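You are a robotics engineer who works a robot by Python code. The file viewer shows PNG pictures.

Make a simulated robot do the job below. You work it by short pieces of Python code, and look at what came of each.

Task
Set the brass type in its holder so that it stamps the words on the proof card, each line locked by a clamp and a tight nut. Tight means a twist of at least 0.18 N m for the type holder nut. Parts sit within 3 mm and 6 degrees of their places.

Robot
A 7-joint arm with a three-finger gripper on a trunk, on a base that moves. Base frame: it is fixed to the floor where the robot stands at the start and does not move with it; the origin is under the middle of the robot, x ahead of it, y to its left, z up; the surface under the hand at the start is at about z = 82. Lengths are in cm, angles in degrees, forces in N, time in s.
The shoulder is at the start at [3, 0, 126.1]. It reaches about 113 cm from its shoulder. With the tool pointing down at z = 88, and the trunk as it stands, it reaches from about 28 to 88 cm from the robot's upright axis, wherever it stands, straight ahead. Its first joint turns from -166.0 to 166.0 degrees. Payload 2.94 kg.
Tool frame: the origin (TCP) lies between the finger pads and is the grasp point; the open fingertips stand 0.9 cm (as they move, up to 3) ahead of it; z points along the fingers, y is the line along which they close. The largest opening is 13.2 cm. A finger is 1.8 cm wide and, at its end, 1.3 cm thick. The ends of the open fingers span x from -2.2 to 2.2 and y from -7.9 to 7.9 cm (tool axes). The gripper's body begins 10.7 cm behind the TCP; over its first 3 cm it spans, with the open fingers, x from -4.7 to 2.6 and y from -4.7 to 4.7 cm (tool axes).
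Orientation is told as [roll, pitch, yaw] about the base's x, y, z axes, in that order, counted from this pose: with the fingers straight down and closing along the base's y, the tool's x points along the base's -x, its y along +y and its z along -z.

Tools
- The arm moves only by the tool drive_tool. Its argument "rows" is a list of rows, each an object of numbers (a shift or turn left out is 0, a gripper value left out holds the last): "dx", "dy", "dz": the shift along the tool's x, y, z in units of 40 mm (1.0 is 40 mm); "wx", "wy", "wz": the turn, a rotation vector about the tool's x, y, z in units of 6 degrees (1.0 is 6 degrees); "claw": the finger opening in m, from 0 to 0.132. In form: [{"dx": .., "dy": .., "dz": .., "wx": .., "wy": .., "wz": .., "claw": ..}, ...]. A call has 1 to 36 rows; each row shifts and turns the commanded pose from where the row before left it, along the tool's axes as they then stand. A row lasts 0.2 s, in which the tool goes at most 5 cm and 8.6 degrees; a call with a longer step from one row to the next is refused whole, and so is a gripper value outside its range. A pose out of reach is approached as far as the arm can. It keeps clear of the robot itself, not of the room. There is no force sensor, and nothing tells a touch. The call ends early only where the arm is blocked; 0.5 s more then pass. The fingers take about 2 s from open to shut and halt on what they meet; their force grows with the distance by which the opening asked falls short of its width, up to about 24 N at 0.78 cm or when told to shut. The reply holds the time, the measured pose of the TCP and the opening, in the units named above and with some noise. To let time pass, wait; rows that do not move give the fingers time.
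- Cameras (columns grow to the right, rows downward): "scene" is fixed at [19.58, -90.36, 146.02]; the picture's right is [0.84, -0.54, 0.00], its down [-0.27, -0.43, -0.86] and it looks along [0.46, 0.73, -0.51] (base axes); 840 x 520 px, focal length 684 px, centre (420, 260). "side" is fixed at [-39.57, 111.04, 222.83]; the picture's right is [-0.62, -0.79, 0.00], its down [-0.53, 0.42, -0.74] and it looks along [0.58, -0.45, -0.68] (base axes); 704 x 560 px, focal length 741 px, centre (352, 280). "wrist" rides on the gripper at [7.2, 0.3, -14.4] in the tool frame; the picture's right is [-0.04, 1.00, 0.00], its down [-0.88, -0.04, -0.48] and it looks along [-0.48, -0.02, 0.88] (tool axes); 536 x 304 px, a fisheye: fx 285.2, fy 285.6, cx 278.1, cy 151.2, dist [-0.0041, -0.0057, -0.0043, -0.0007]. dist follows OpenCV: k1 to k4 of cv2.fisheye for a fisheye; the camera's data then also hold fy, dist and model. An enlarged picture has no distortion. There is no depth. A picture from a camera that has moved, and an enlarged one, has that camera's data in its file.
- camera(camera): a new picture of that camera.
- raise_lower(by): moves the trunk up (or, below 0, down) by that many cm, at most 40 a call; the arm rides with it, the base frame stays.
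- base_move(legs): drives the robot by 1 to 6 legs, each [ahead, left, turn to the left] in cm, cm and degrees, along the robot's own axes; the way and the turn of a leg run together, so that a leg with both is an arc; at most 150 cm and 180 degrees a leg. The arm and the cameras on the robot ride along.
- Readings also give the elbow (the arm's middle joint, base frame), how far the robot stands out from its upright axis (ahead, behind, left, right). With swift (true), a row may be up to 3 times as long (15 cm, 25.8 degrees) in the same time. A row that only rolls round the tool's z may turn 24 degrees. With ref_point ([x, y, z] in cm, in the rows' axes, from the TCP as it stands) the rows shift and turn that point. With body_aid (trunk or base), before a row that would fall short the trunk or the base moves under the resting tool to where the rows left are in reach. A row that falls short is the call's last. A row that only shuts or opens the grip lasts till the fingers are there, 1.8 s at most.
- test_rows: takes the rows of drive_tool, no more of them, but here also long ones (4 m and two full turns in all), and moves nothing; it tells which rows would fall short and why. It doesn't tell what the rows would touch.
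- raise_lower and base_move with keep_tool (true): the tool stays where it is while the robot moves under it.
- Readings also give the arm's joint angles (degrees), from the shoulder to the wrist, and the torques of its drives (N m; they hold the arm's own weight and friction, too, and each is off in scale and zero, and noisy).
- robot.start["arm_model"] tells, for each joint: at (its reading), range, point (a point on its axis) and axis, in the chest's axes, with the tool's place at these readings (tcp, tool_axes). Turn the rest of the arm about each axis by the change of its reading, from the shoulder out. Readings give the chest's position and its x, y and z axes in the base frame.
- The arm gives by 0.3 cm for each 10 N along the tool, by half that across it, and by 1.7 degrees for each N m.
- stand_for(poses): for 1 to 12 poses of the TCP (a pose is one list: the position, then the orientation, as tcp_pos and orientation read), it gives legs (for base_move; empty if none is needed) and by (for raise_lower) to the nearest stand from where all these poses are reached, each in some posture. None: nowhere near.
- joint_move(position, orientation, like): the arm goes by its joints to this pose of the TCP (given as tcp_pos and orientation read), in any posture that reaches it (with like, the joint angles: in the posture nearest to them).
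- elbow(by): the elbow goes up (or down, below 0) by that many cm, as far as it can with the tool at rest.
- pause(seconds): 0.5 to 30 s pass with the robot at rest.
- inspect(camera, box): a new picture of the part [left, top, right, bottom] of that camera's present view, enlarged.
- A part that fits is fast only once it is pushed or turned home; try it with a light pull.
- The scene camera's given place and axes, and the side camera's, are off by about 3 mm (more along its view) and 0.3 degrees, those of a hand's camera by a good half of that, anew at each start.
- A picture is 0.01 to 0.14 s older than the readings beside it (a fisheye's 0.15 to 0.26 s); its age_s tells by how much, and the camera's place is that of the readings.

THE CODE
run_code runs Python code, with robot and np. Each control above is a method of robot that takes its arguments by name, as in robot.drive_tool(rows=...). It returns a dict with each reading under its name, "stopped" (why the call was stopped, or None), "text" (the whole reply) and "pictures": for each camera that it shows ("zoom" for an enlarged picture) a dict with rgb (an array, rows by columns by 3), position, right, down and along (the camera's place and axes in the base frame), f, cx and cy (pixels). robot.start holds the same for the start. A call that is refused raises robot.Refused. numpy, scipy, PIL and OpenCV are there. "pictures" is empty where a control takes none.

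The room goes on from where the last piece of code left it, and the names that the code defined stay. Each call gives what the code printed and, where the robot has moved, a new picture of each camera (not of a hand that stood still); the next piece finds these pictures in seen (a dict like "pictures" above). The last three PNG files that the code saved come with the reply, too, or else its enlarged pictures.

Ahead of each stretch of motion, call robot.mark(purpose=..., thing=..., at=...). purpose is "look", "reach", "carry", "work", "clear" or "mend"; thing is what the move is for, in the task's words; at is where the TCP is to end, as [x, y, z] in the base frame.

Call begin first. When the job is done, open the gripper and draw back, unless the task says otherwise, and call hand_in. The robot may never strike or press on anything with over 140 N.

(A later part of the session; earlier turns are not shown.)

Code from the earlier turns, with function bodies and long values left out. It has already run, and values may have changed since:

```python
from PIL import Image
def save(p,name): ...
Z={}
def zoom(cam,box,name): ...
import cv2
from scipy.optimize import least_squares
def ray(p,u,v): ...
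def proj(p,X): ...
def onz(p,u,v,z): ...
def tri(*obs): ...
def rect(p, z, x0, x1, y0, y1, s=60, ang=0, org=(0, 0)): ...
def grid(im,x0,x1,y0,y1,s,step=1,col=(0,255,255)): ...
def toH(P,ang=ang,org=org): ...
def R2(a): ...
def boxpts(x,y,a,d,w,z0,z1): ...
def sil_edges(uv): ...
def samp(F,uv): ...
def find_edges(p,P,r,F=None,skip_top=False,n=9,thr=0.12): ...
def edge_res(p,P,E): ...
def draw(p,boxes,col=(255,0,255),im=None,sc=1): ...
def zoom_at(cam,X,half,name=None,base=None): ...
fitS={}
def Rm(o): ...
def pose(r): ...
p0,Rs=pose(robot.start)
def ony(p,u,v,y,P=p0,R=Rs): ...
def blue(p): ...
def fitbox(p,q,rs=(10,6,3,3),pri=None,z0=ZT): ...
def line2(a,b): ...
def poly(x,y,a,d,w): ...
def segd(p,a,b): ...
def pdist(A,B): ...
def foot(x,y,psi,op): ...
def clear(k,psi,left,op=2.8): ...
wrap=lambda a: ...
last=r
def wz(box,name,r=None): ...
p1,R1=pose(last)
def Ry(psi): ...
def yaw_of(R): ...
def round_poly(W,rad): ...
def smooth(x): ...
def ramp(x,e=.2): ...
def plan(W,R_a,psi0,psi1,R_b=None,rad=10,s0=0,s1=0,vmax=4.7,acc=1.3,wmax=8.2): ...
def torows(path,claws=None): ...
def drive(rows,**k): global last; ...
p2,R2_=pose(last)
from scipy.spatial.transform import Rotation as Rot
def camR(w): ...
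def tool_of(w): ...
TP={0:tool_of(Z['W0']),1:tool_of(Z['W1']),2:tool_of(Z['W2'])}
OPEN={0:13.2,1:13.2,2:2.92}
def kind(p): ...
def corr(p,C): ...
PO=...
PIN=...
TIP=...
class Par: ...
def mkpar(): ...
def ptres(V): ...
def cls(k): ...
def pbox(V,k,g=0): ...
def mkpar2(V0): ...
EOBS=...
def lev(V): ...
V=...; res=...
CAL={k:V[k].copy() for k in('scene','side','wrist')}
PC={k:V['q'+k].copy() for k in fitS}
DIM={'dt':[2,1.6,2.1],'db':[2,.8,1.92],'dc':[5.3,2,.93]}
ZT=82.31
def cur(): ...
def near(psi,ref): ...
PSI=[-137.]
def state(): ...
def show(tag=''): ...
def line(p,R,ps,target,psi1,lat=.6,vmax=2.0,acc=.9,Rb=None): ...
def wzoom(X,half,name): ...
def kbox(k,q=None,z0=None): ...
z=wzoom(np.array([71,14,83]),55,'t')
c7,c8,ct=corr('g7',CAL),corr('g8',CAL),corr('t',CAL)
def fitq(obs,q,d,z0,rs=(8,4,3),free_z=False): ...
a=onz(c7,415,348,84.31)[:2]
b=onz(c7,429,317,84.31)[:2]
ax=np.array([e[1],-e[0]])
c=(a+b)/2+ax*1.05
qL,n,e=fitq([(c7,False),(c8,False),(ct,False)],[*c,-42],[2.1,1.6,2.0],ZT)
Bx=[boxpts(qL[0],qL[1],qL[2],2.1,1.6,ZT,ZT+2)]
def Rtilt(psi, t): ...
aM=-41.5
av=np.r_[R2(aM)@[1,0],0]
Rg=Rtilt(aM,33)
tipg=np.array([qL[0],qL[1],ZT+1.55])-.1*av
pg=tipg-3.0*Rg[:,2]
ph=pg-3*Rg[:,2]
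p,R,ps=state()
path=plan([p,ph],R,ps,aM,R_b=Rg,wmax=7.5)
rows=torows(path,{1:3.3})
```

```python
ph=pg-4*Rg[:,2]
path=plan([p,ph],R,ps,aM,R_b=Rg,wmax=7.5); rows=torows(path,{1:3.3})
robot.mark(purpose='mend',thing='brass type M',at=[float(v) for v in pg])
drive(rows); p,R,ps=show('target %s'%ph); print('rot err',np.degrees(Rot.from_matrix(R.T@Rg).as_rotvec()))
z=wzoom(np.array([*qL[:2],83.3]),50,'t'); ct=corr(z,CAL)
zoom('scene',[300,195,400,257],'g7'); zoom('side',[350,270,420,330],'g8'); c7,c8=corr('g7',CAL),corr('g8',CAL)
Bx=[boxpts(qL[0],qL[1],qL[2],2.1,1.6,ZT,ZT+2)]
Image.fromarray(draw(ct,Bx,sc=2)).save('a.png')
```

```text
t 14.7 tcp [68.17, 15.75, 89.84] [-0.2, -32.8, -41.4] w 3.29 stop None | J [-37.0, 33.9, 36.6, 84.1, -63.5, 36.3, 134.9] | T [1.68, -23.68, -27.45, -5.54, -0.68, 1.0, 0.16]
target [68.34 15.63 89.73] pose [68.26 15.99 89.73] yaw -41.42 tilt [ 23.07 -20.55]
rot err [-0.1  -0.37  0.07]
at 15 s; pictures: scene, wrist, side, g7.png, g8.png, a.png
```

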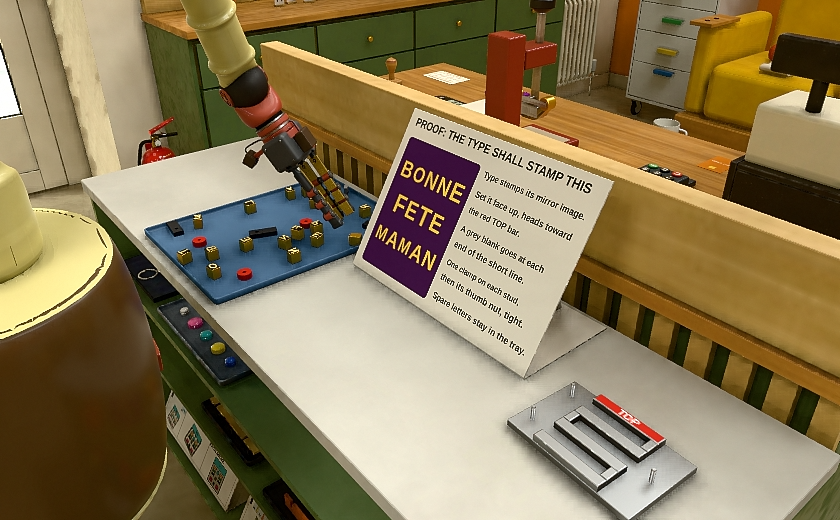

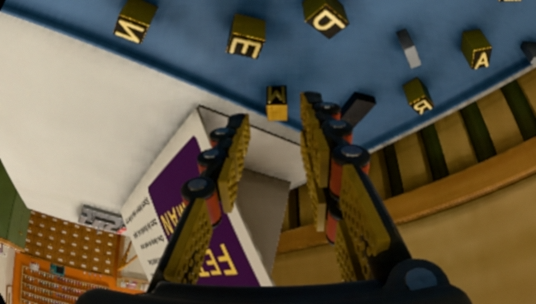

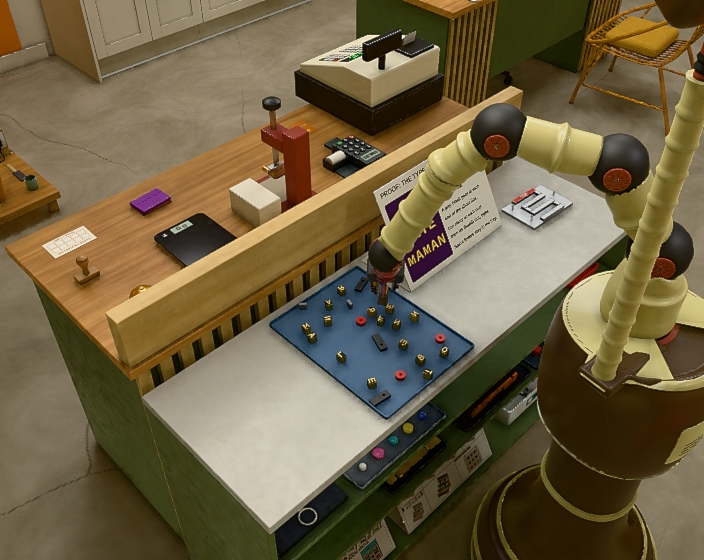

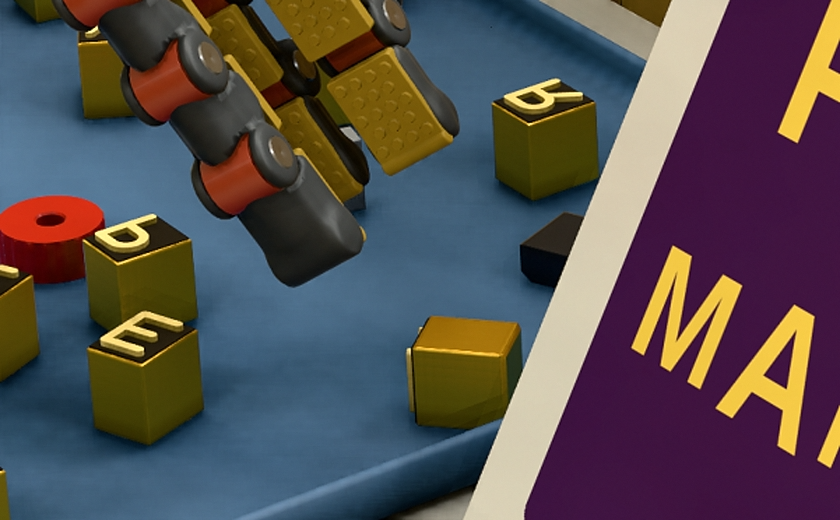

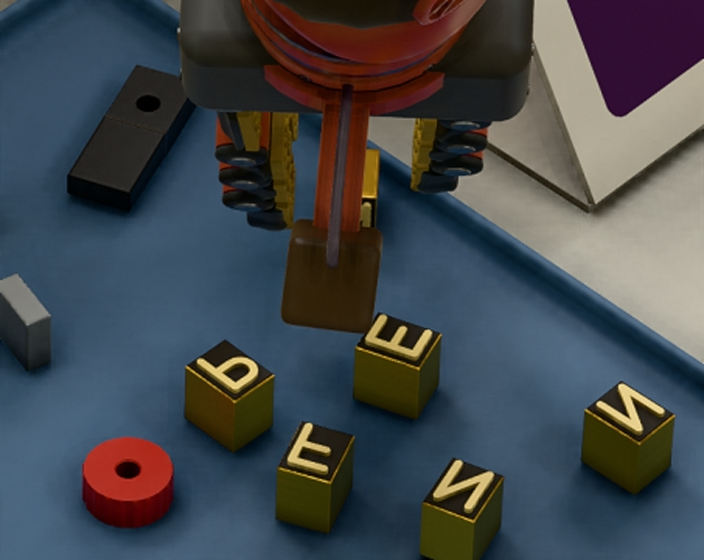

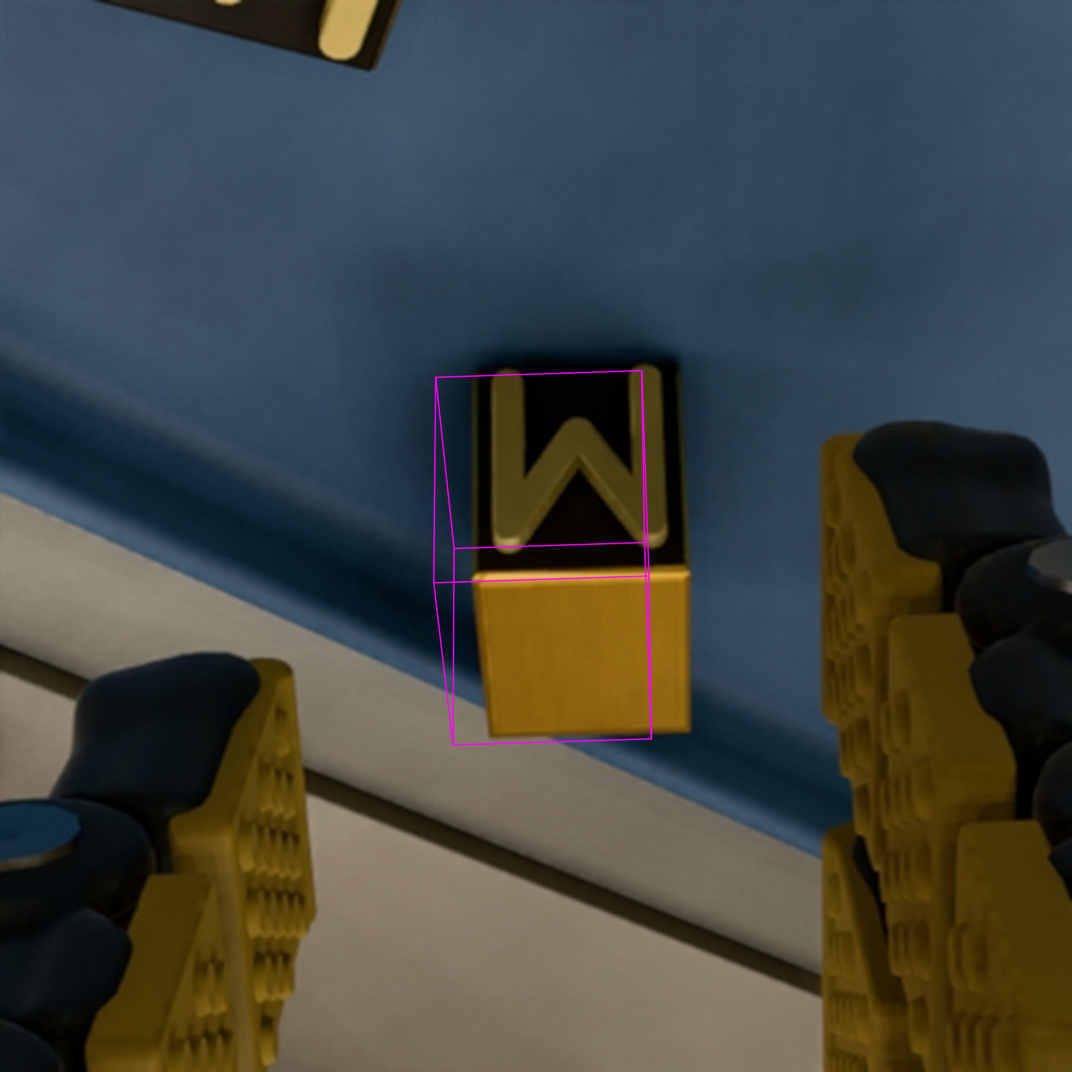

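```python
TP[3]=Z['W']['tool']; OPEN[3]=3.3; Z['w3m']=Z['t']; Z['g9']=Z['g7']
RD={0:(p0,Rs),1:(p1,R1),2:(p2,R2_),3:pose(last)}
for k in('E3','P','N2','R','A2','b2'): wzoom(np.array([*PC[k][:2],83.3]),32,'w3'+k)
z=wzoom(p+R@[0,0,0],85,'w3f'); save(z,'w3f.png')
for n in Z:
    if 'tool' in Z[n]:
        for s_,t in TP.items():
            if Z[n]['tool'] is t: Z[n]['stand']=s_
print({n:Z[n].get('stand') for n in Z if 'tool' in Z[n]})
for s_ in TP: print(s_,TP[s_][0]-RD[s_][0],np.degrees(Rot.from_matrix(TP[s_][1]@RD[s_][1].T).as_rotvec()))
```

```text
{'wt': 0, 'W0': 0, 'wf1': 0, 'wf2': 0, 'wf3': 0, 'wf4': 0, 'w1h': 1, 'w1t': 1, 'W2': 2, 'w2b': 2, 'w2c': 2, 'w2d': 2, 'w2a': 2, 'W': 3, 't': 3, 'w3m': 3, 'w3E3': 3, 'w3P': 3, 'w3N2': 3, 'w3R': 3, 'w3A2': 3, 'w3b2': 3, 'w3f': 3}
0 [-0.12 -0.05  0.  ] [-0.02  0.03  0.02]
1 [ 0.01  0.08 -0.09] [-0.05  0.05  0.03]
2 [-0.11 -0.06 -0.09] [-0.09  0.01 -0.04]
3 [ 0.09  0.24 -0.11] [0.15 0.1  0.01]
at 15 s; pictures: w3f.png
```

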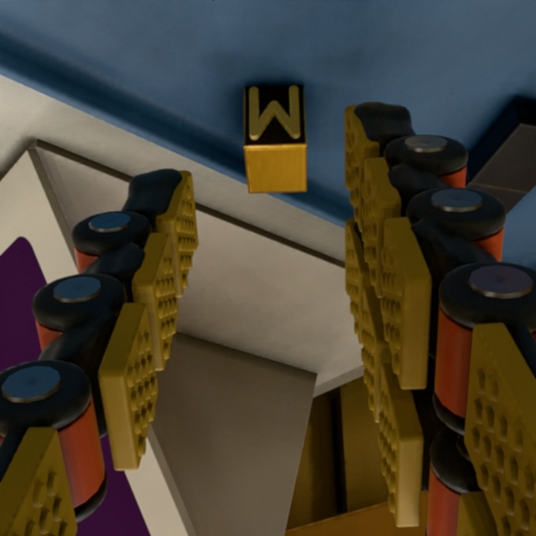

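```python
def moved(T,d): return T[0]+d[:3], Rot.from_rotvec(np.radians(d[3:])).as_matrix()@T[1]
def corr(p,C,T=None):
    if isinstance(p,str): p=Z[p]
    k=kind(p); c=C[k]; Rd=Rot.from_rotvec(np.radians(c[3:])).as_matrix(); o=dict(p)
    if k=='wrist':
        P0,Rt=p['tool']
        if T is None: T=moved(p['tool'],C['T%d'%p['stand']]) if 'stand' in p and 'T%d'%p['stand'] in C else p['tool']
        o['position']=T[0]+T[1]@(Rt.T@(p['position']-P0)+c[:3]); Rd=T[1]@Rd@Rt.T
    else: o['position']=p['position']+c[:3]
    for a in('right','down','along'): o[a]=Rd@p[a]
    return o
PIN+=[(3,0,-1,1,0,'w3f',110,221),(3,0,-1,1,1,'w3f',77,290),(3,0,-1,1,2,'w3f',31,382),(3,1,1,1,0,'w3f',426,143),(3,1,1,1,1,'w3f',456,200),(3,1,1,1,2,'w3f',500,281),
 (3,0,-1,-1,0,'g9',280,153),(3,0,-1,-1,1,'g9',210,57),(3,-1,1,-1,0,'g9',394,12)]
TIP+=[(3,-.42,1,'g9',389,175),(3,-2.18,1,'g9',453,141)]
TZ={0:0,1:0,2:1,3:1}
def ptres(V):
    r=[]
    for k,v in PO.items():
        for n,u,vv in v: r+=list((proj(corr(n,V),V[k])[0]-[u,vv])/1.2)
    a,b,c0,c1,c2,fx=V['pin']; TT={s:moved(TP[s],V['T%d'%s]) for s in TP}
    for s,f,sy,sx,l,n,u,vv in PIN:
        X=np.array([f*fx+sx*a,sy*(OPEN[s]/2+b),V['tipz'][TZ[s]]-(c0,c1,c2)[l]]); r+=list((proj(corr(n,V),TT[s][0]+TT[s][1]@X)[0]-[u,vv])/1.5)
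    for s,x,sy,n,u,vv in TIP:
        X=np.array([x,sy*OPEN[s]/2,V['tipz'][TZ[s]]]); r+=list((proj(corr(n,V),TT[s][0]+TT[s][1]@X)[0]-[u,vv])/3)
    for s in TP: r+=list((TT[s][0]-RD[s][0])/.07)+list(np.degrees(Rot.from_matrix(TT[s][1]@RD[s][1].T).as_rotvec())/.08)
    return np.array(r)
Vold={k:v.copy() for k,v in V.items()}
A,x=mkpar2({})
for s_ in TP: A.add('T%d'%s_,np.zeros(6),[.1]*3+[.08]*3)
x=np.array(A.x)
for k,v in Vold.items(): x[A.d[k]]=v
x[A.d['T3']][:3]=[-.15,-.25,.05]
EOBS+=[('w3'+k,k) for k in('E3','P','N2','R','A2','b2')]
for n,k in EOBS: blue(Z[n])
import time;t0=time.time()
for rr in (12,4,3):
    V=A.get(x)
    EE=[(n,k,find_edges(corr(n,V),pbox(V,k),rr if n[:2]=='w3' else 4,skip_top=((n[:2] in('sc','w3')) and cls(k)=='dt'),n=5,thr=.06)) for n,k in EOBS]
    s=least_squares(res,x,loss='cauchy',max_nfev=7); x=s.x
V=A.get(x); print(time.time()-t0)
for k,v in V.items(): print(k,v,(v-Vold[k]) if k in Vold else '')
r=ptres(V); n0=2*sum(len(v) for v in PO.values()); print(r[:n0].round(1)); print(r[n0:n0+2*len(PIN)].round(1)); print(r[n0+2*len(PIN):].round(1))
print([(n,k,len(E),round(float(np.median(np.abs(edge_res(corr(n,V),pbox(V,k),E)))),1)) for n,k,E in EE if E and n[0]=='w'])
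Image.fromarray(draw(corr('w3m',V),Bx,sc=1)).save('a.png')
```

```text
47.1854727268219
scene [ 0.23  0.18 -0.56  0.36 -0.06 -0.24] [ 0.27  0.53 -0.17  0.01  0.03 -0.04]
side [ 0.29 -0.07 -0.48 -0.07 -0.04  0.1 ] [ 0.82 -0.02 -0.66 -0.08  0.01 -0.12]
wrist [ 0.16  0.26  0.13  0.11  0.05 -0.07] [-0.09  0.08  0.11  0.18  0.02  0.18]
nut1 [66.51 25.27 83.41] [ 0.11 -0.02  0.11]
nut2 [46.14 29.15 83.41] [0.22 0.01 0.11]
nut3 [49.2  13.09 83.41] [0.18 0.03 0.11]
hA [56.63 26.47 83.34] [ 0.16 -0.01  0.1 ]
hB [43.82 36.38 83.34] [ 0.24 -0.03  0.09]
hC [78.06 15.3  83.34] [0.01 0.02 0.11]
st1 [ 75.19 -41.56  85.1 ] [-0.05  0.23  0.16]
st3 [ 67.85 -42.03  85.1 ] [-0.01  0.23  0.16]
st2 [ 72.53 -57.56  85.1 ] [-0.06  0.31  0.16]
pnl [ 65.13 -40.39  82.93] [-0.01  0.21  0.17]
pfl [ 77.75 -39.56  82.93] [-0.06  0.21  0.17]
pfr [ 78.98 -58.98  82.93] [-0.09  0.32  0.17]
pnr [ 66.38 -59.82  82.93] [-0.03  0.33  0.17]
pin [1.03 1.32 2.87 5.46 8.07 1.3 ] [-0.02 -0.04 -0.03 -0.03 -0.06 -0.01]
tipz [0.9  2.96] [-0.   -0.06]
qB [46.46 22.37  2.95] [ 0.2   0.04 -0.16]
qO [ 44.68  15.93 -73.33] [0.2  0.07 0.09]
qT [  41.92   23.96 -161.26] [0.23 0.04 0.22]
qE1 [52.98 22.27 14.86] [ 0.17  0.03 -0.21]
qE2 [48.19 36.49 69.79] [ 0.21 -0.03 -0.41]
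qE3 [  64.96   16.68 -153.75] [0.11 0.03 0.94]
qN1 [ 59.34  19.07 -65.72] [0.14 0.03 0.01]
qN2 [58.75 13.39  7.85] [ 0.13  0.05 -0.27]
qN3 [71.43 32.34 65.19] [ 0.09 -0.05  0.71]
qF [ 62.98  21.35 119.98] [ 0.12  0.01 -0.02]
qM1 [ 69.25  16.57 -49.34] [0.09 0.02 0.06]
qM2 [72.7  38.42 -1.02] [ 0.09 -0.08  0.44]
qA1 [ 69.07  39.09 -91.22] [ 0.12 -0.08 -0.05]
qA2 [ 76.18  28.61 159.74] [ 0.05 -0.04 -0.37]
qP [ 66.97  21.21 186.25] [0.1  0.   0.07]
qR [ 78.47  22.52 186.42] [ 0.05 -0.03 -0.14]
qL [  59.32   37.22 -175.43] [ 0.16 -0.05 -0.17]
qb1 [80.16 34.21 56.03] [ 0.04 -0.08 -0.22]
qb2 [73.   23.96 -7.6 ] [ 0.06 -0.02  1.34]
qcA [ 57.76  26.15 -14.44] [ 0.15 -0.01 -0.  ]
qcB [43.8  37.54 90.3 ] [ 0.22 -0.02 -0.03]
qcC [ 77.49  16.31 118.9 ] [ 0.02  0.01 -0.07]
dt [1.98 1.58 2.07] [-0.03 -0.02 -0.01]
db [2.02 0.8  1.94] [-0.01 -0.03  0.  ]
dc [5.3  1.99 0.93] [-0.05 -0.02 -0.01]
z0 [82.42] [0.11]
bias [-0.11 -0.33 -0.34] [0.28 0.17 0.11]
T0 [ 0.2   0.08  0.01  0.02 -0.03  0.01] 
T1 [-0.02  0.2   0.13  0.05 -0.07  0.06] 
T2 [ 0.1   0.04  0.03  0.05 -0.04  0.03] 
T3 [-0.02 -0.27 -0.01 -0.01 -0.05 -0.16] 
[-1.  -0.1 -0.2 -0.   0.6  0.   0.3  0.3  0.1  0.1  0.1 -0.3  0.5  1.   2.4 -0.1  0.6 -0.2 -0.3 -0.   0.6  0.6  0.4  0.3 -0.   0.6  0.4  0.4  0.8
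 -0.  -0.3 -0.4  0.   0.3 -0.5  1.   0.3  0.   0.3 -0.3 -0.4  0.6  0.1 -0.6  0.  -0.   0.4  0.3 -0.1 -0.4 -0.4 -0.1 -0.4  0.3  0.1  0.1  0.1 -0.
  0.   0.6  0.1 -0.2  0.2  0.6 -0.   0.1  0.1 -0.2  0.6  0.1  0.1 -0.  -0.3  0.6 -0.8 -0.  -0.1  1.4 -0.1 -0.3  0.4 -2.  -0.   0.1 -0.8  0.7 -1.
  0.2 -0.2  0.2 -0.  -0.5  0.2  0.4]
[-2.  -0.5  0.6 -0.4  2.5  0.   3.2 -1.2  1.  -0.3 -1.9 -0.2 -1.5 -0.2  1.8  5.7  2.  -0.6 -0.  -0.2 -0.1  0.6 -0.1  2.2 -1.2  0.3 -0.8  1.4 -4.1
 -1.1 -4.5 -3.2 -0.2 -3.5 -1.4  0.5 -2.8  0.2  3.3  0.1 -0.4 -0.  -1.4 -0.4 -0.4  0.4  1.4 -0.   0.8 -2.6  0.7  0.8  2.7  0.1 -0.2 -0.7 -1.1 -0.2
 -1.9  1.1  0.4 -0.1  2.9  2.4  2.3  0.1  0.1  0.  -3.4  1.2  0.2 -0.2  0.6  0.4  0.6  0.8]
[ 1.1 -0.1  0.3 -0.8  1.5  0.   0.5 -0.9 -0.6 -0.1 -1.3  0.4  1.3 -0.7  0.6  0.5 -0.2 -0.4 -0.1 -0.1 -0.9  0.3 -1.7  0.5  1.2  0.4  0.1  0.1 -0.1
  0.3 -0.1  4.   0.6  0.1 -0.3  1.  -0.2 -0.3 -0.9 -0.6 -0.3 -0.2  0.9 -0.4 -1.7  1.7  0.7 -1.8]
[('w2a', 'M1', 30, 0.5), ('w2b', 'P', 30, 0.4), ('w2b', 'F', 30, 0.3), ('w2b', 'N1', 29, 0.3), ('w2c', 'cC', 25, 0.5), ('w2d', 'L', 30, 0.5), ('w2d', 'E1', 30, 0.5), ('w2d', 'cA', 30, 0.3), ('w1t', 'O', 30, 0.3), ('w1t', 'B', 30, 0.3), ('w1t', 'E1', 29, 0.5), ('w1t', 'E2', 30, 0.5), ('w1t', 'L', 27, 0.5), ('w1t', 'N2', 30, 0.5), ('w1t', 'N1', 30, 0.5), ('w1t', 'F', 30, 0.3), ('w1t', 'E3', 30, 0.3), ('w1t', 'P', 30, 0.3), ('w1t', 'A1', 30, 0.3), ('w1t', 'cA', 30, 0.2), ('wf2', 'E1', 30, 0.5), ('wf2', 'L', 30, 0.5), ('wf2', 'cA', 29, 0.2), ('wf2', 'cC', 30, 0.3), ('w3E3', 'E3', 4, 1.8), ('w3P', 'P', 1, 2.2), ('w3N2', 'N2', 14, 1.0), ('w3R', 'R', 15, 0.5), ('w3A2', 'A2', 5, 0.3), ('w3b2', 'b2', 30, 0.4)]
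at 15 s; pictures: a.png
```

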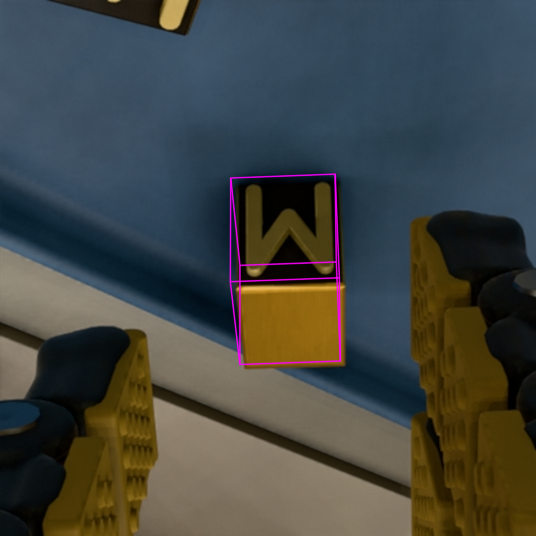

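```python
def coarse(p,P,rng=45,skip_top=False,F=None):
    F=blue(p) if F is None else F; uv=proj(p,P); c=uv.mean(0); Q=[];N=[]
    for i,j in sil_edges(uv):
        if skip_top and i>=4 and j>=4: continue
        e=uv[j]-uv[i]; L=np.linalg.norm(e)
        if L<6: continue
        nn=np.array([e[1],-e[0]])/L; nn=-nn if nn@(uv[i]-c)<0 else nn
        for t in np.linspace(.1,.9,max(3,int(L/10))): Q.append(uv[i]+t*e);N.append(nn)
    Q=np.array(Q);N=np.array(N); g=np.arange(-rng,rng+1,1.5); S=np.stack(np.meshgrid(g,g),-1).reshape(-1,1,2)
    sc=np.clip(samp(F,Q+S+3*N)-samp(F,Q+S-3*N),-.1,.25).mean(1); k=sc.argmax(); return S[k,0],sc[k]
def shifted(p,d): o=dict(p); o['cx']=p['cx']+d[0]; o['cy']=p['cy']+d[1]; return o
def edges_c(p,P,rng=45,skip_top=False,r=5,n=7):
    blue(p); d,sc=coarse(p,P,rng,skip_top); return find_edges(shifted(p,d),P,r,skip_top=skip_top,n=n,thr=.035)
for it in range(2):
    V=A.get(x)
    EE=[(n,k,(edges_c(corr(n,V),pbox(V,k),45 if it==0 else 6,cls(k)=='dt') if n[:2]=='w3' else find_edges(corr(n,V),pbox(V,k),3,skip_top=(n[:2]=='sc' and cls(k)=='dt'),n=5,thr=.06))) for n,k in EOBS]
    s=least_squares(res,x,loss='soft_l1' if it==0 else 'cauchy',max_nfev=8); x=s.x
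V=A.get(x)
for k in('scene','side','wrist','pin','tipz','z0','dt','dc','db','T0','T1','T2','T3','st1','st2','st3','pnl','qM1','qE3'): print(k,V[k])
print([(n,k,len(E),round(float(np.median(np.abs(edge_res(corr(n,V),pbox(V,k),E)))),1)) for n,k,E in EE if E and n[:2]=='w3'])
CAL={k:V[k].copy() for k in('scene','side','wrist')}; PC={k:V['q'+k].copy() for k in fitS}; ZT=float(V['z0'][0]); DIM['dt']=[2,1.6,2.08]
T3=moved(TP[3],V['T3']); cm=corr('w3m',V); blue(cm)
qL,n,e=fitq([(cm,False),(corr('g9',V),False)],qL[:3],[2.08,1.6,2.0],ZT,rs=(10,5,3)); print(qL,n,e,'hand',T3[0])
Image.fromarray(draw(cm,[boxpts(qL[0],qL[1],qL[2],2.08,1.6,ZT,ZT+2)],sc=1)).save('a.png')
```

```text
scene [ 0.24  0.18 -0.58  0.37 -0.06 -0.23]
side [ 0.29 -0.07 -0.46 -0.08 -0.03  0.11]
wrist [ 0.18  0.27  0.14  0.12  0.05 -0.01]
pin [1.05 1.31 2.87 5.46 8.07 1.3 ]
tipz [0.91 2.96]
z0 [82.43]
dt [1.99 1.58 2.06]
dc [5.3  1.99 0.92]
db [2.03 0.8  1.91]
T0 [ 0.2   0.09  0.01  0.03 -0.03  0.02]
T1 [-0.01  0.19  0.14  0.07 -0.07  0.11]
T2 [ 0.09  0.02  0.04  0.05 -0.03  0.05]
T3 [-0.01 -0.23 -0.08  0.01 -0.1  -0.32]
st1 [ 75.2  -41.56  85.1 ]
st2 [ 72.53 -57.56  85.1 ]
st3 [ 67.85 -42.03  85.1 ]
pnl [ 65.13 -40.39  82.93]
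qM1 [ 69.25  16.56 -49.34]
qE3 [  64.97   16.65 -153.76]
[('w3E3', 'E3', 25, 1.4), ('w3P', 'P', 18, 0.4), ('w3N2', 'N2', 28, 1.1), ('w3R', 'R', 27, 0.5), ('w3A2', 'A2', 28, 0.4), ('w3b2', 'b2', 42, 0.6)]
[ 71.32  13.12 -42.47  -0.09] [51, 38] 0.36 hand [68.24 15.76 89.65]
at 15 s; pictures: a.png
```

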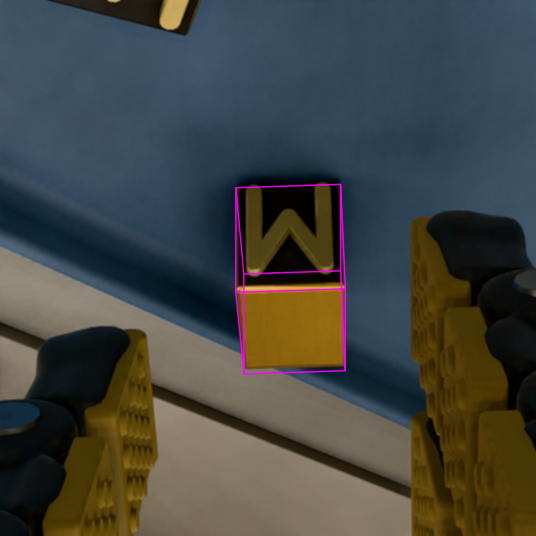

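```python
def line2p(p,R,target,Rb,N,lat=.6):
    target=np.array(target,float); rv=Rot.from_matrix(R.T@Rb).as_rotvec(); d=target-p; ax=Rb[:,2]; dz=(d@ax)*ax; dl=d-dz; out=[]
    for i in range(N+1):
        f=float(smooth(i/N)); g=float(smooth(i/N/lat)); out.append((p+dl*g+dz*f,R@Rot.from_rotvec(rv*g).as_matrix()))
    return out
aM=-42.3; av=np.r_[R2(aM)@[1,0],0]; Rg=Rtilt(aM,33)
pg=np.array([qL[0],qL[1],ZT+1.48])-.1*av-2.96*Rg[:,2]
rows=torows(line2p(T3[0],T3[1],pg,Rg,7))
robot.mark(purpose='mend',thing='brass type M',at=[float(v) for v in pg])
drive(rows); p,R,ps=show('target %s'%pg)
z=wzoom(p+R@[0,0,2.5],50,'t'); zoom('scene',[300,195,400,257],'g7')
Image.fromarray(draw(corr(z,CAL),[boxpts(qL[0],qL[1],qL[2],2.08,1.6,ZT,ZT+2)],sc=1)).save('a.png')
```

```text
t 16.5 tcp [70.02, 14.29, 86.46] [0.0, -33.0, -42.3] w 3.29 stop None | J [-35.0, 37.5, 38.1, 80.2, -66.7, 35.4, 137.1] | T [1.58, -24.84, -27.48, -5.89, -0.56, 0.99, 0.07]
target [70.05 14.28 86.39] pose [70.06 14.3  86.58] yaw -42.24 tilt [ 23.23 -20.94]
at 17 s; pictures: scene, wrist, side, g7.png, a.png
```

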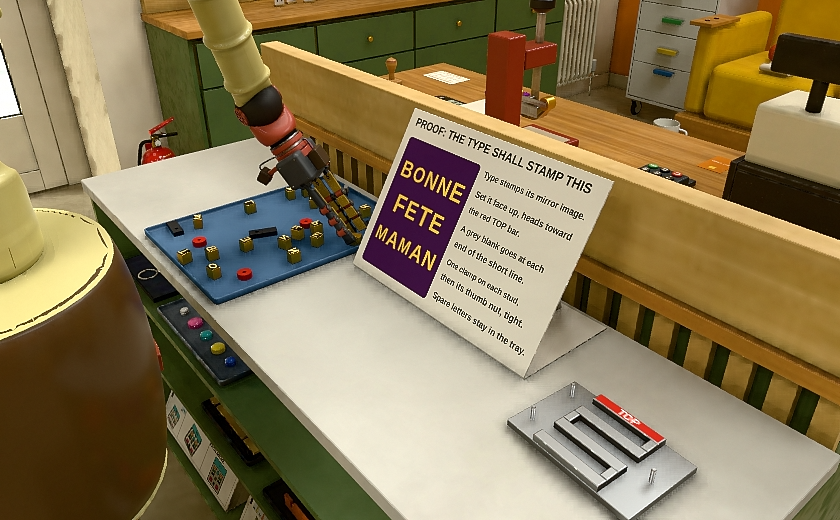

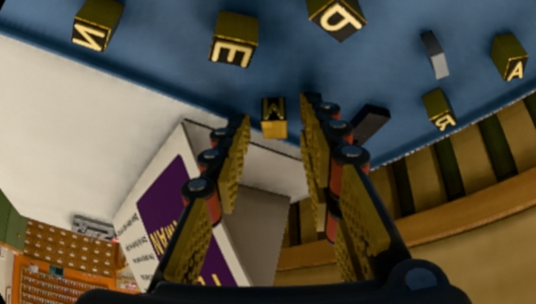

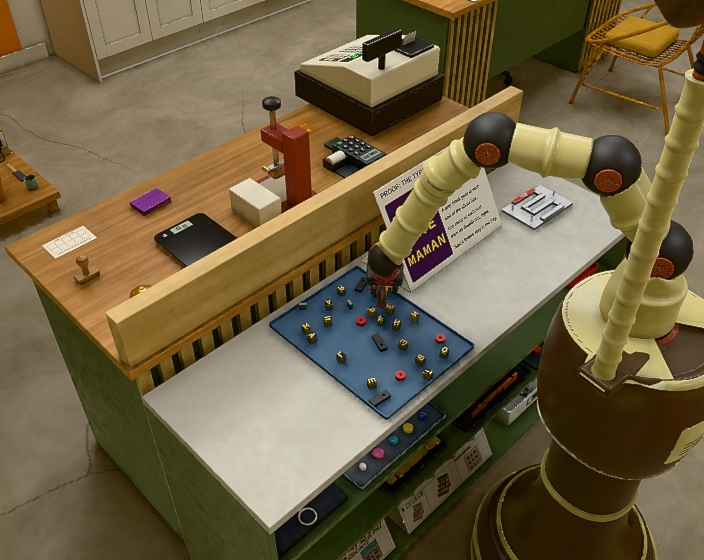

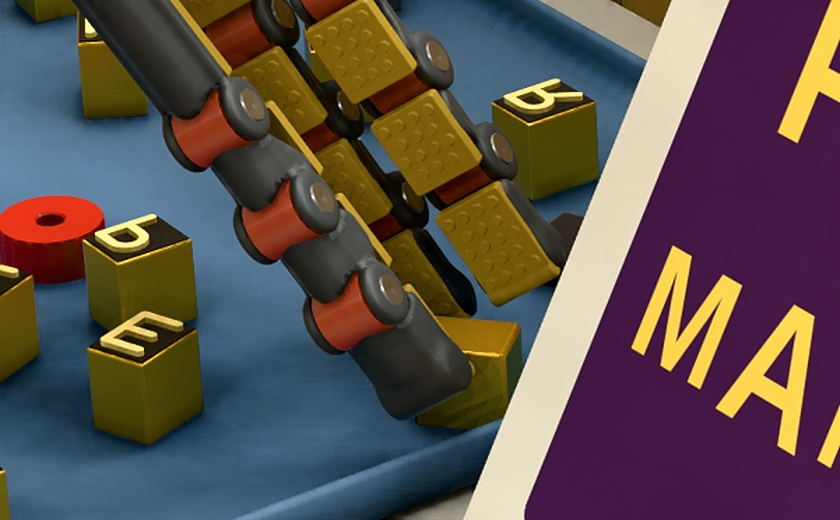

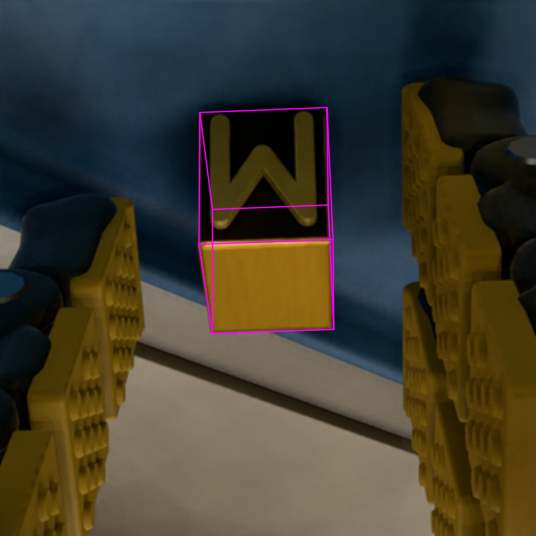

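```python
drive([{'claw':.0115}]); p,R,ps=show()
z=wzoom(p+R@[0,0,2.5],50,'t'); zoom('scene',[300,195,400,257],'g7')
Image.fromarray(draw(corr(z,CAL),[boxpts(qL[0],qL[1],qL[2],2.08,1.6,ZT,ZT+2)],sc=1)).save('a.png')
```

```text
t 18.0 tcp [70.03, 14.31, 86.38] [-0.1, -33.0, -42.1] w 1.59 stop None | J [-35.0, 37.7, 38.0, 80.1, -66.5, 35.4, 136.8] | T [1.44, -25.5, -27.32, -5.39, -0.78, 0.91, -0.02]
 pose [70.04 14.39 86.45] yaw -42.25 tilt [ 23.05 -21.  ]
at 18 s; pictures: scene, wrist, side, g7.png, a.png
```

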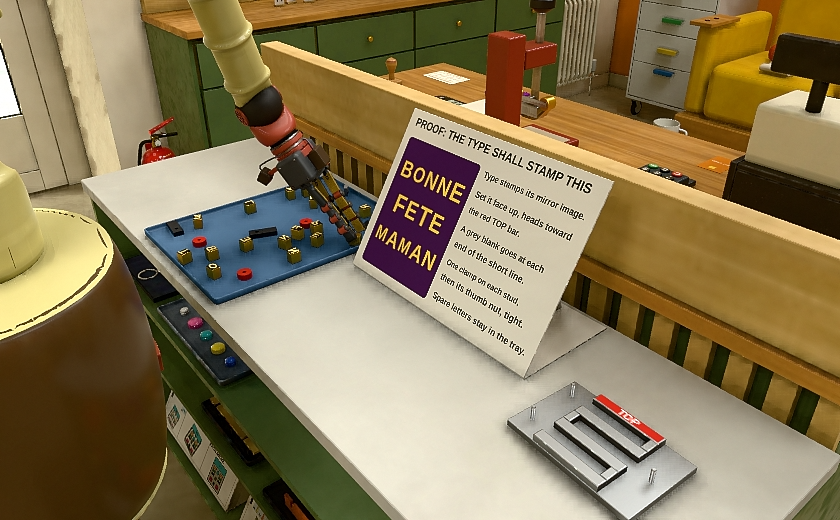

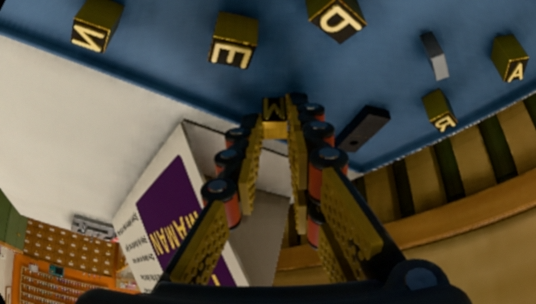

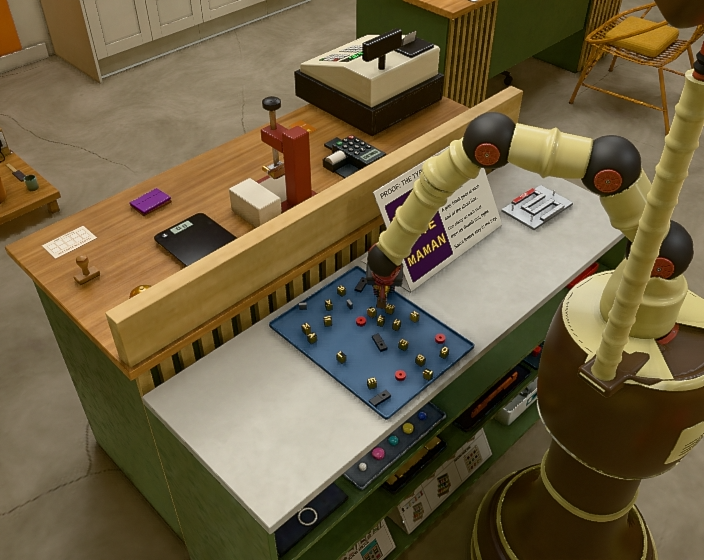

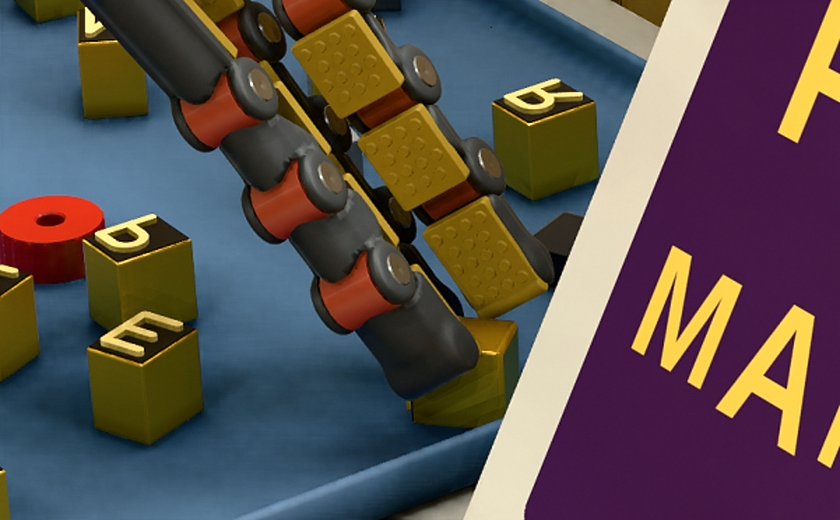

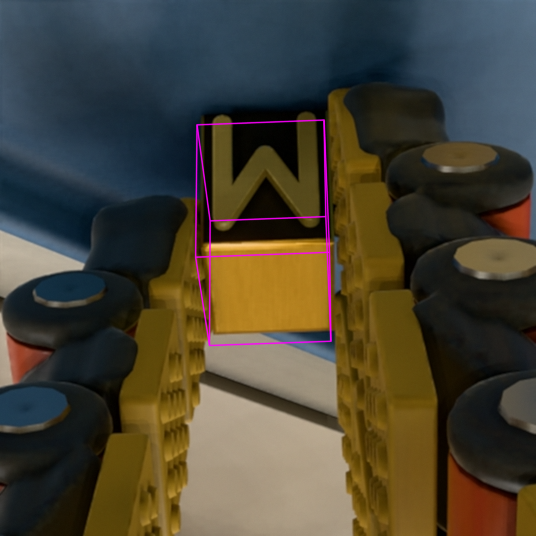

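```python
c3=corr('h3',CAL); a=onz(c3,808,217,82.93)
from scipy.optimize import brentq,minimize_scalar
f=lambda z: np.linalg.norm(proj(c3,[a[0],a[1],z])[0]-[803,249]); print('plate foot z',minimize_scalar(f,bounds=(81,83),method='bounded').x, tri((corr('card',CAL),493,517),(corr('cs',CAL),512,328)))
def est():
    """mean of the two pose readings"""
    p,R,ps=state(); pr,Rr=pose(last); Rm_=Rot.from_matrix([R,Rr]).mean().as_matrix(); PSI[0]=near(yaw_of(Rm_),PSI[0]); return .4*p+.6*pr,Rm_,PSI[0]
p,R,ps=est(); print(p)
Mloc=(boxpts(qL[0],qL[1],qL[2],2.08,1.6,ZT,ZT+2)-p)@R; print(Mloc)
Rp=Rtilt(aM,-38); ZC=82.13
low=(Mloc@Rp.T)[:,2].min(); fl=min((Rp@[x,y,2.96])[2] for x in(-2.2,2.2) for y in (0,)); print('M low',low,'finger low',fl)
ph=np.array([55,-2,ZC+1.0-low])
path=plan([p,p+[0,0,5],[56,-1,ph[2]+4],ph],R,ps,aM,R_b=Rp,rad=[4,5],s0=2.5,s1=1.5,vmax=3.5); rows=torows(path); print(len(rows),ph,robot.test_rows(rows=rows)['text'])
for P,Rr,_ in path: print(P,(P+Rr@[0,0,-26.8]).round(0),(P+Mloc@Rr.T)[:,2].min().round(1))
```

```text
plate foot z 82.02943079446295 (array([ 72.89, -34.51,  82.06]), [0.05, 0.05])
[70.04 14.34 86.41]
[[-0.19  0.76  4.87]
 [-0.18 -0.84  4.87]
 [ 1.56 -0.83  3.73]
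 [ 1.56  0.77  3.74]
 [-1.28  0.76  3.19]
 [-1.27 -0.84  3.19]
 [ 0.47 -0.83  2.06]
 [ 0.47  0.77  2.06]]
M low -3.952694368653199 finger low -3.686967076392345
15 [55.   -2.   87.08] every row is in reach
[70.04 14.34 86.41] [ 59.  24. 109.] 82.4
[70.04 14.34 87.01] [ 59.  24. 109.] 83.0
[70.03 14.33 88.72] [ 59.  24. 111.] 84.7
[69.65 13.92 90.24] [ 59.  23. 113.] 86.2
[68.69 12.87 91.12] [ 60.  21. 115.] 86.9
[67.24 11.28 91.34] [ 61.  17. 117.] 86.8
[65.67  9.57 91.31] [ 62.  13. 118.] 86.6
[64.09  7.85 91.27] [ 63.   9. 118.] 86.4
[62.52  6.13 91.23] [ 64.   5. 118.] 86.4
[60.95  4.41 91.2 ] [ 65.   1. 117.] 86.4
[59.37  2.69 91.16] [ 66.  -3. 116.] 86.5
[57.81  0.98 90.96] [ 67.  -7. 115.] 86.5
[56.4  -0.54 90.3 ] [ 68. -11. 112.] 86.2
[55.55 -1.45 89.13] [ 68. -12. 110.] 85.2
[55.14 -1.86 87.65] [ 67. -13. 109.] 83.7
[55.   -2.   87.08] [ 67. -13. 108.] 83.1
at 18 s; pictures: scene, wrist, side
```

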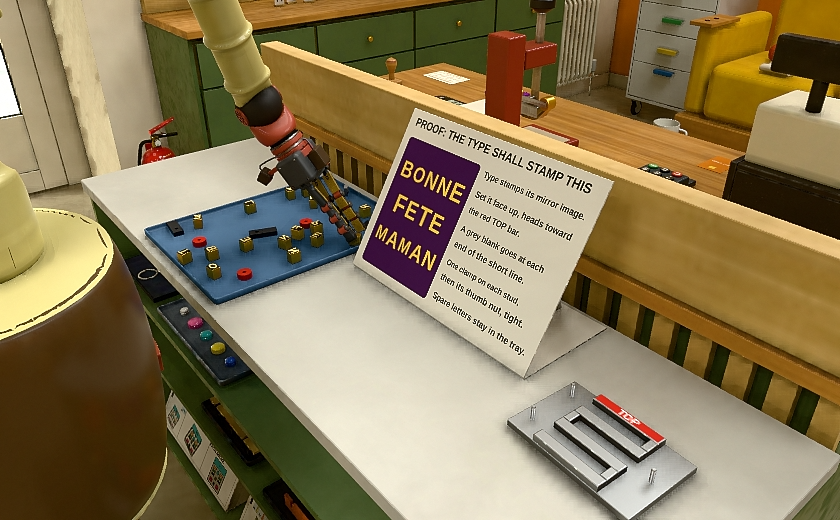

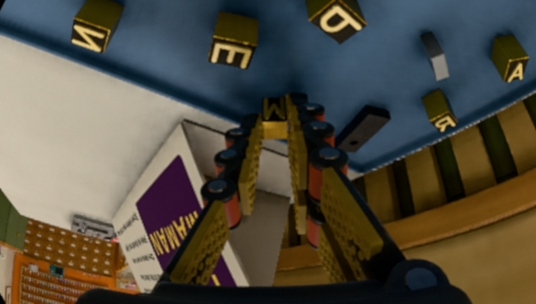

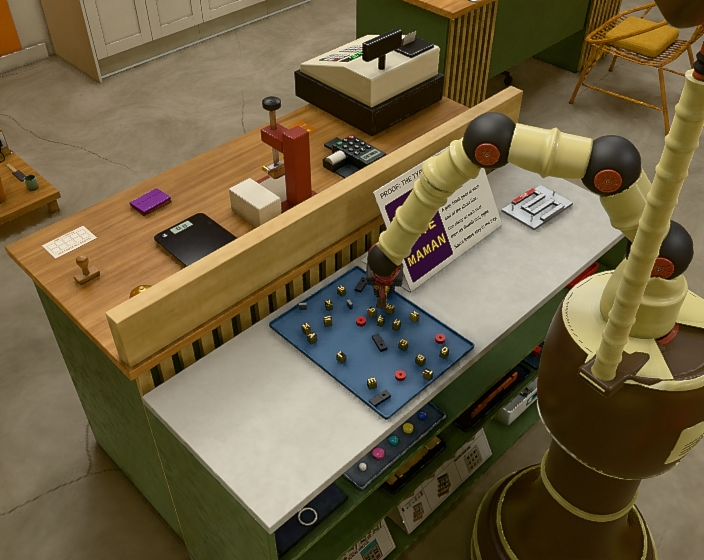

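```python
robot.mark(purpose='mend',thing='brass type M',at=[55,-2,86.1])
drive(rows); p,R,ps=est(); print(p,ph,np.degrees(Rot.from_matrix(R.T@Rp).as_rotvec()))
Mw=p+Mloc@R.T
z=wzoom(p+R@[0,0,2.5],50,'t'); zs=zoom_at('scene',Mw.mean(0),40,'g7'); zd=zoom_at('side',Mw.mean(0),40,'g8')
Image.fromarray(draw(corr(z,CAL,(p,R)),[Mw])).save('a.png');Image.fromarray(draw(corr(zs,CAL),[Mw])).save('b.png');Image.fromarray(draw(corr(zd,CAL),[Mw])).save('c.png')
```

```text
t 21.5 tcp [55.04, -2.11, 87.16] [0.2, 37.7, -42.4] w 1.59 stop None | J [4.5, 45.6, 21.2, 95.5, 28.6, 52.4, 13.2] | T [0.47, -24.57, -23.16, -2.93, 0.68, 1.82, 0.08]
[54.99 -2.09 87.17] [55.   -2.   87.08] [ 0.28  0.29 -0.1 ]
at 22 s; pictures: scene, wrist, side, a.png, b.png, c.png
```

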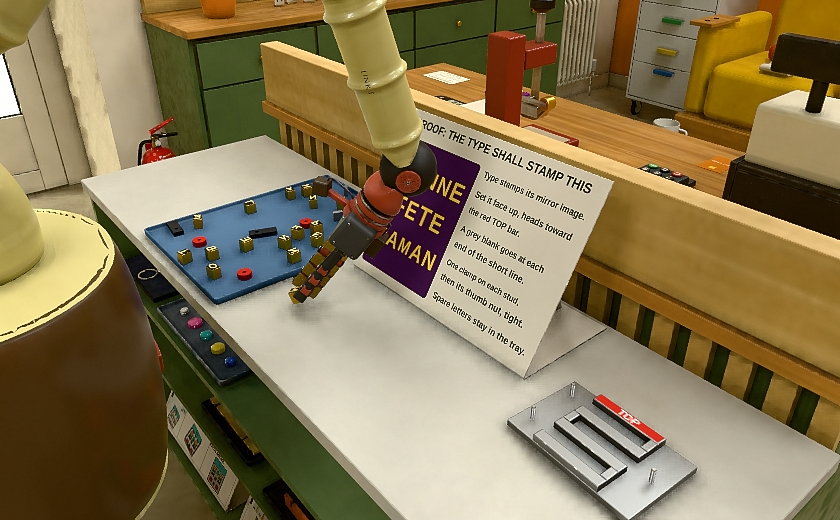

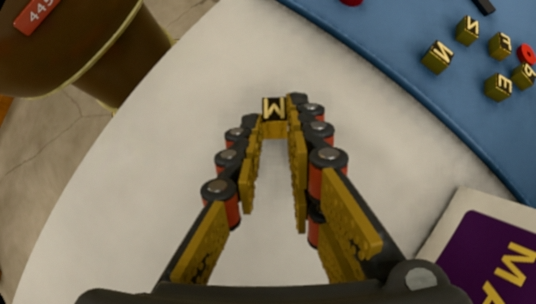

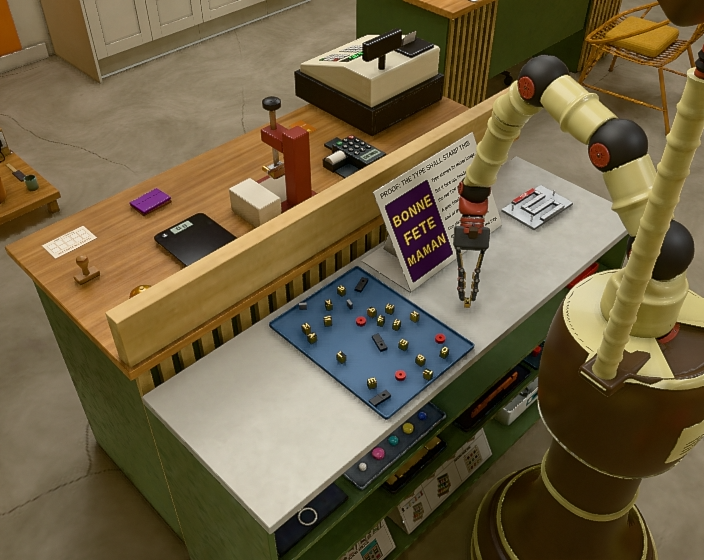

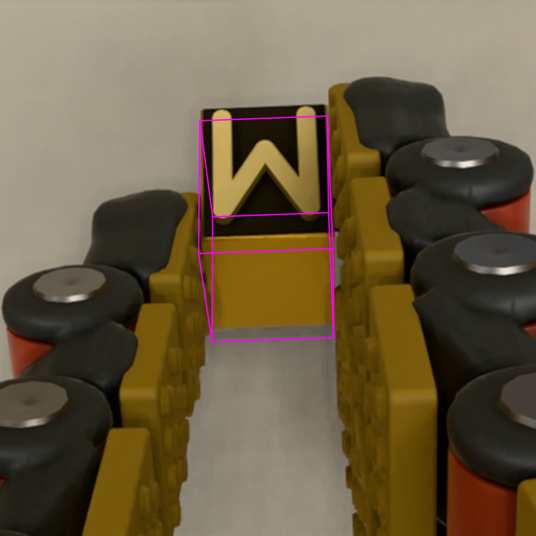

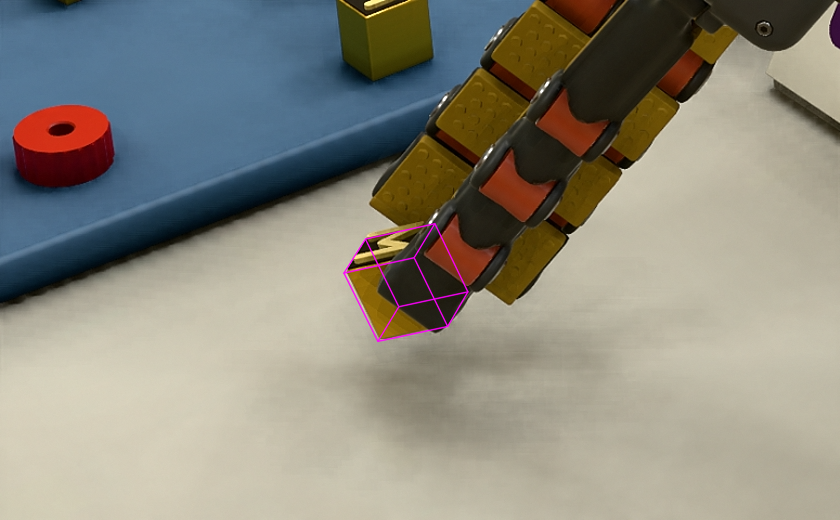

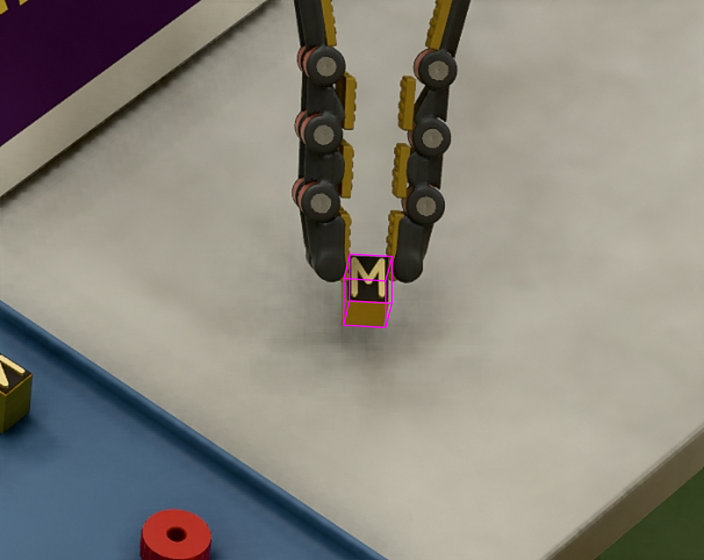

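```python
def zrows(R,dz,N):
    f=np.diff(smooth(np.arange(N+1)/N)); d=R.T@np.array([0,0,dz])/4
    return [dict(dx=float(d[0]*k),dy=float(d[1]*k),dz=float(d[2]*k)) for k in f]
drive(zrows(R,-1.18,3)+[{}]+[{'claw':.034}]); p,R,ps=est(); print(p)
Mw=p+Mloc@R.T
z=wzoom(p+R@[0,0,2.5],50,'t'); zs=zoom_at('scene',Mw.mean(0),40,'g7'); zd=zoom_at('side',Mw.mean(0),40,'g8')
```

```text
t 23.2 tcp [55.17, -2.05, 85.84] [0.0, 37.8, -42.5] w 3.35 stop None | J [4.5, 46.9, 21.5, 94.5, 28.7, 51.9, 12.9] | T [0.46, -24.33, -22.77, -2.39, 0.62, 1.76, -0.01]
[55.12 -2.07 85.91]
at 23 s; pictures: scene, wrist, side, 149_zoom.png, 150_zoom.png, 151_zoom.png
```

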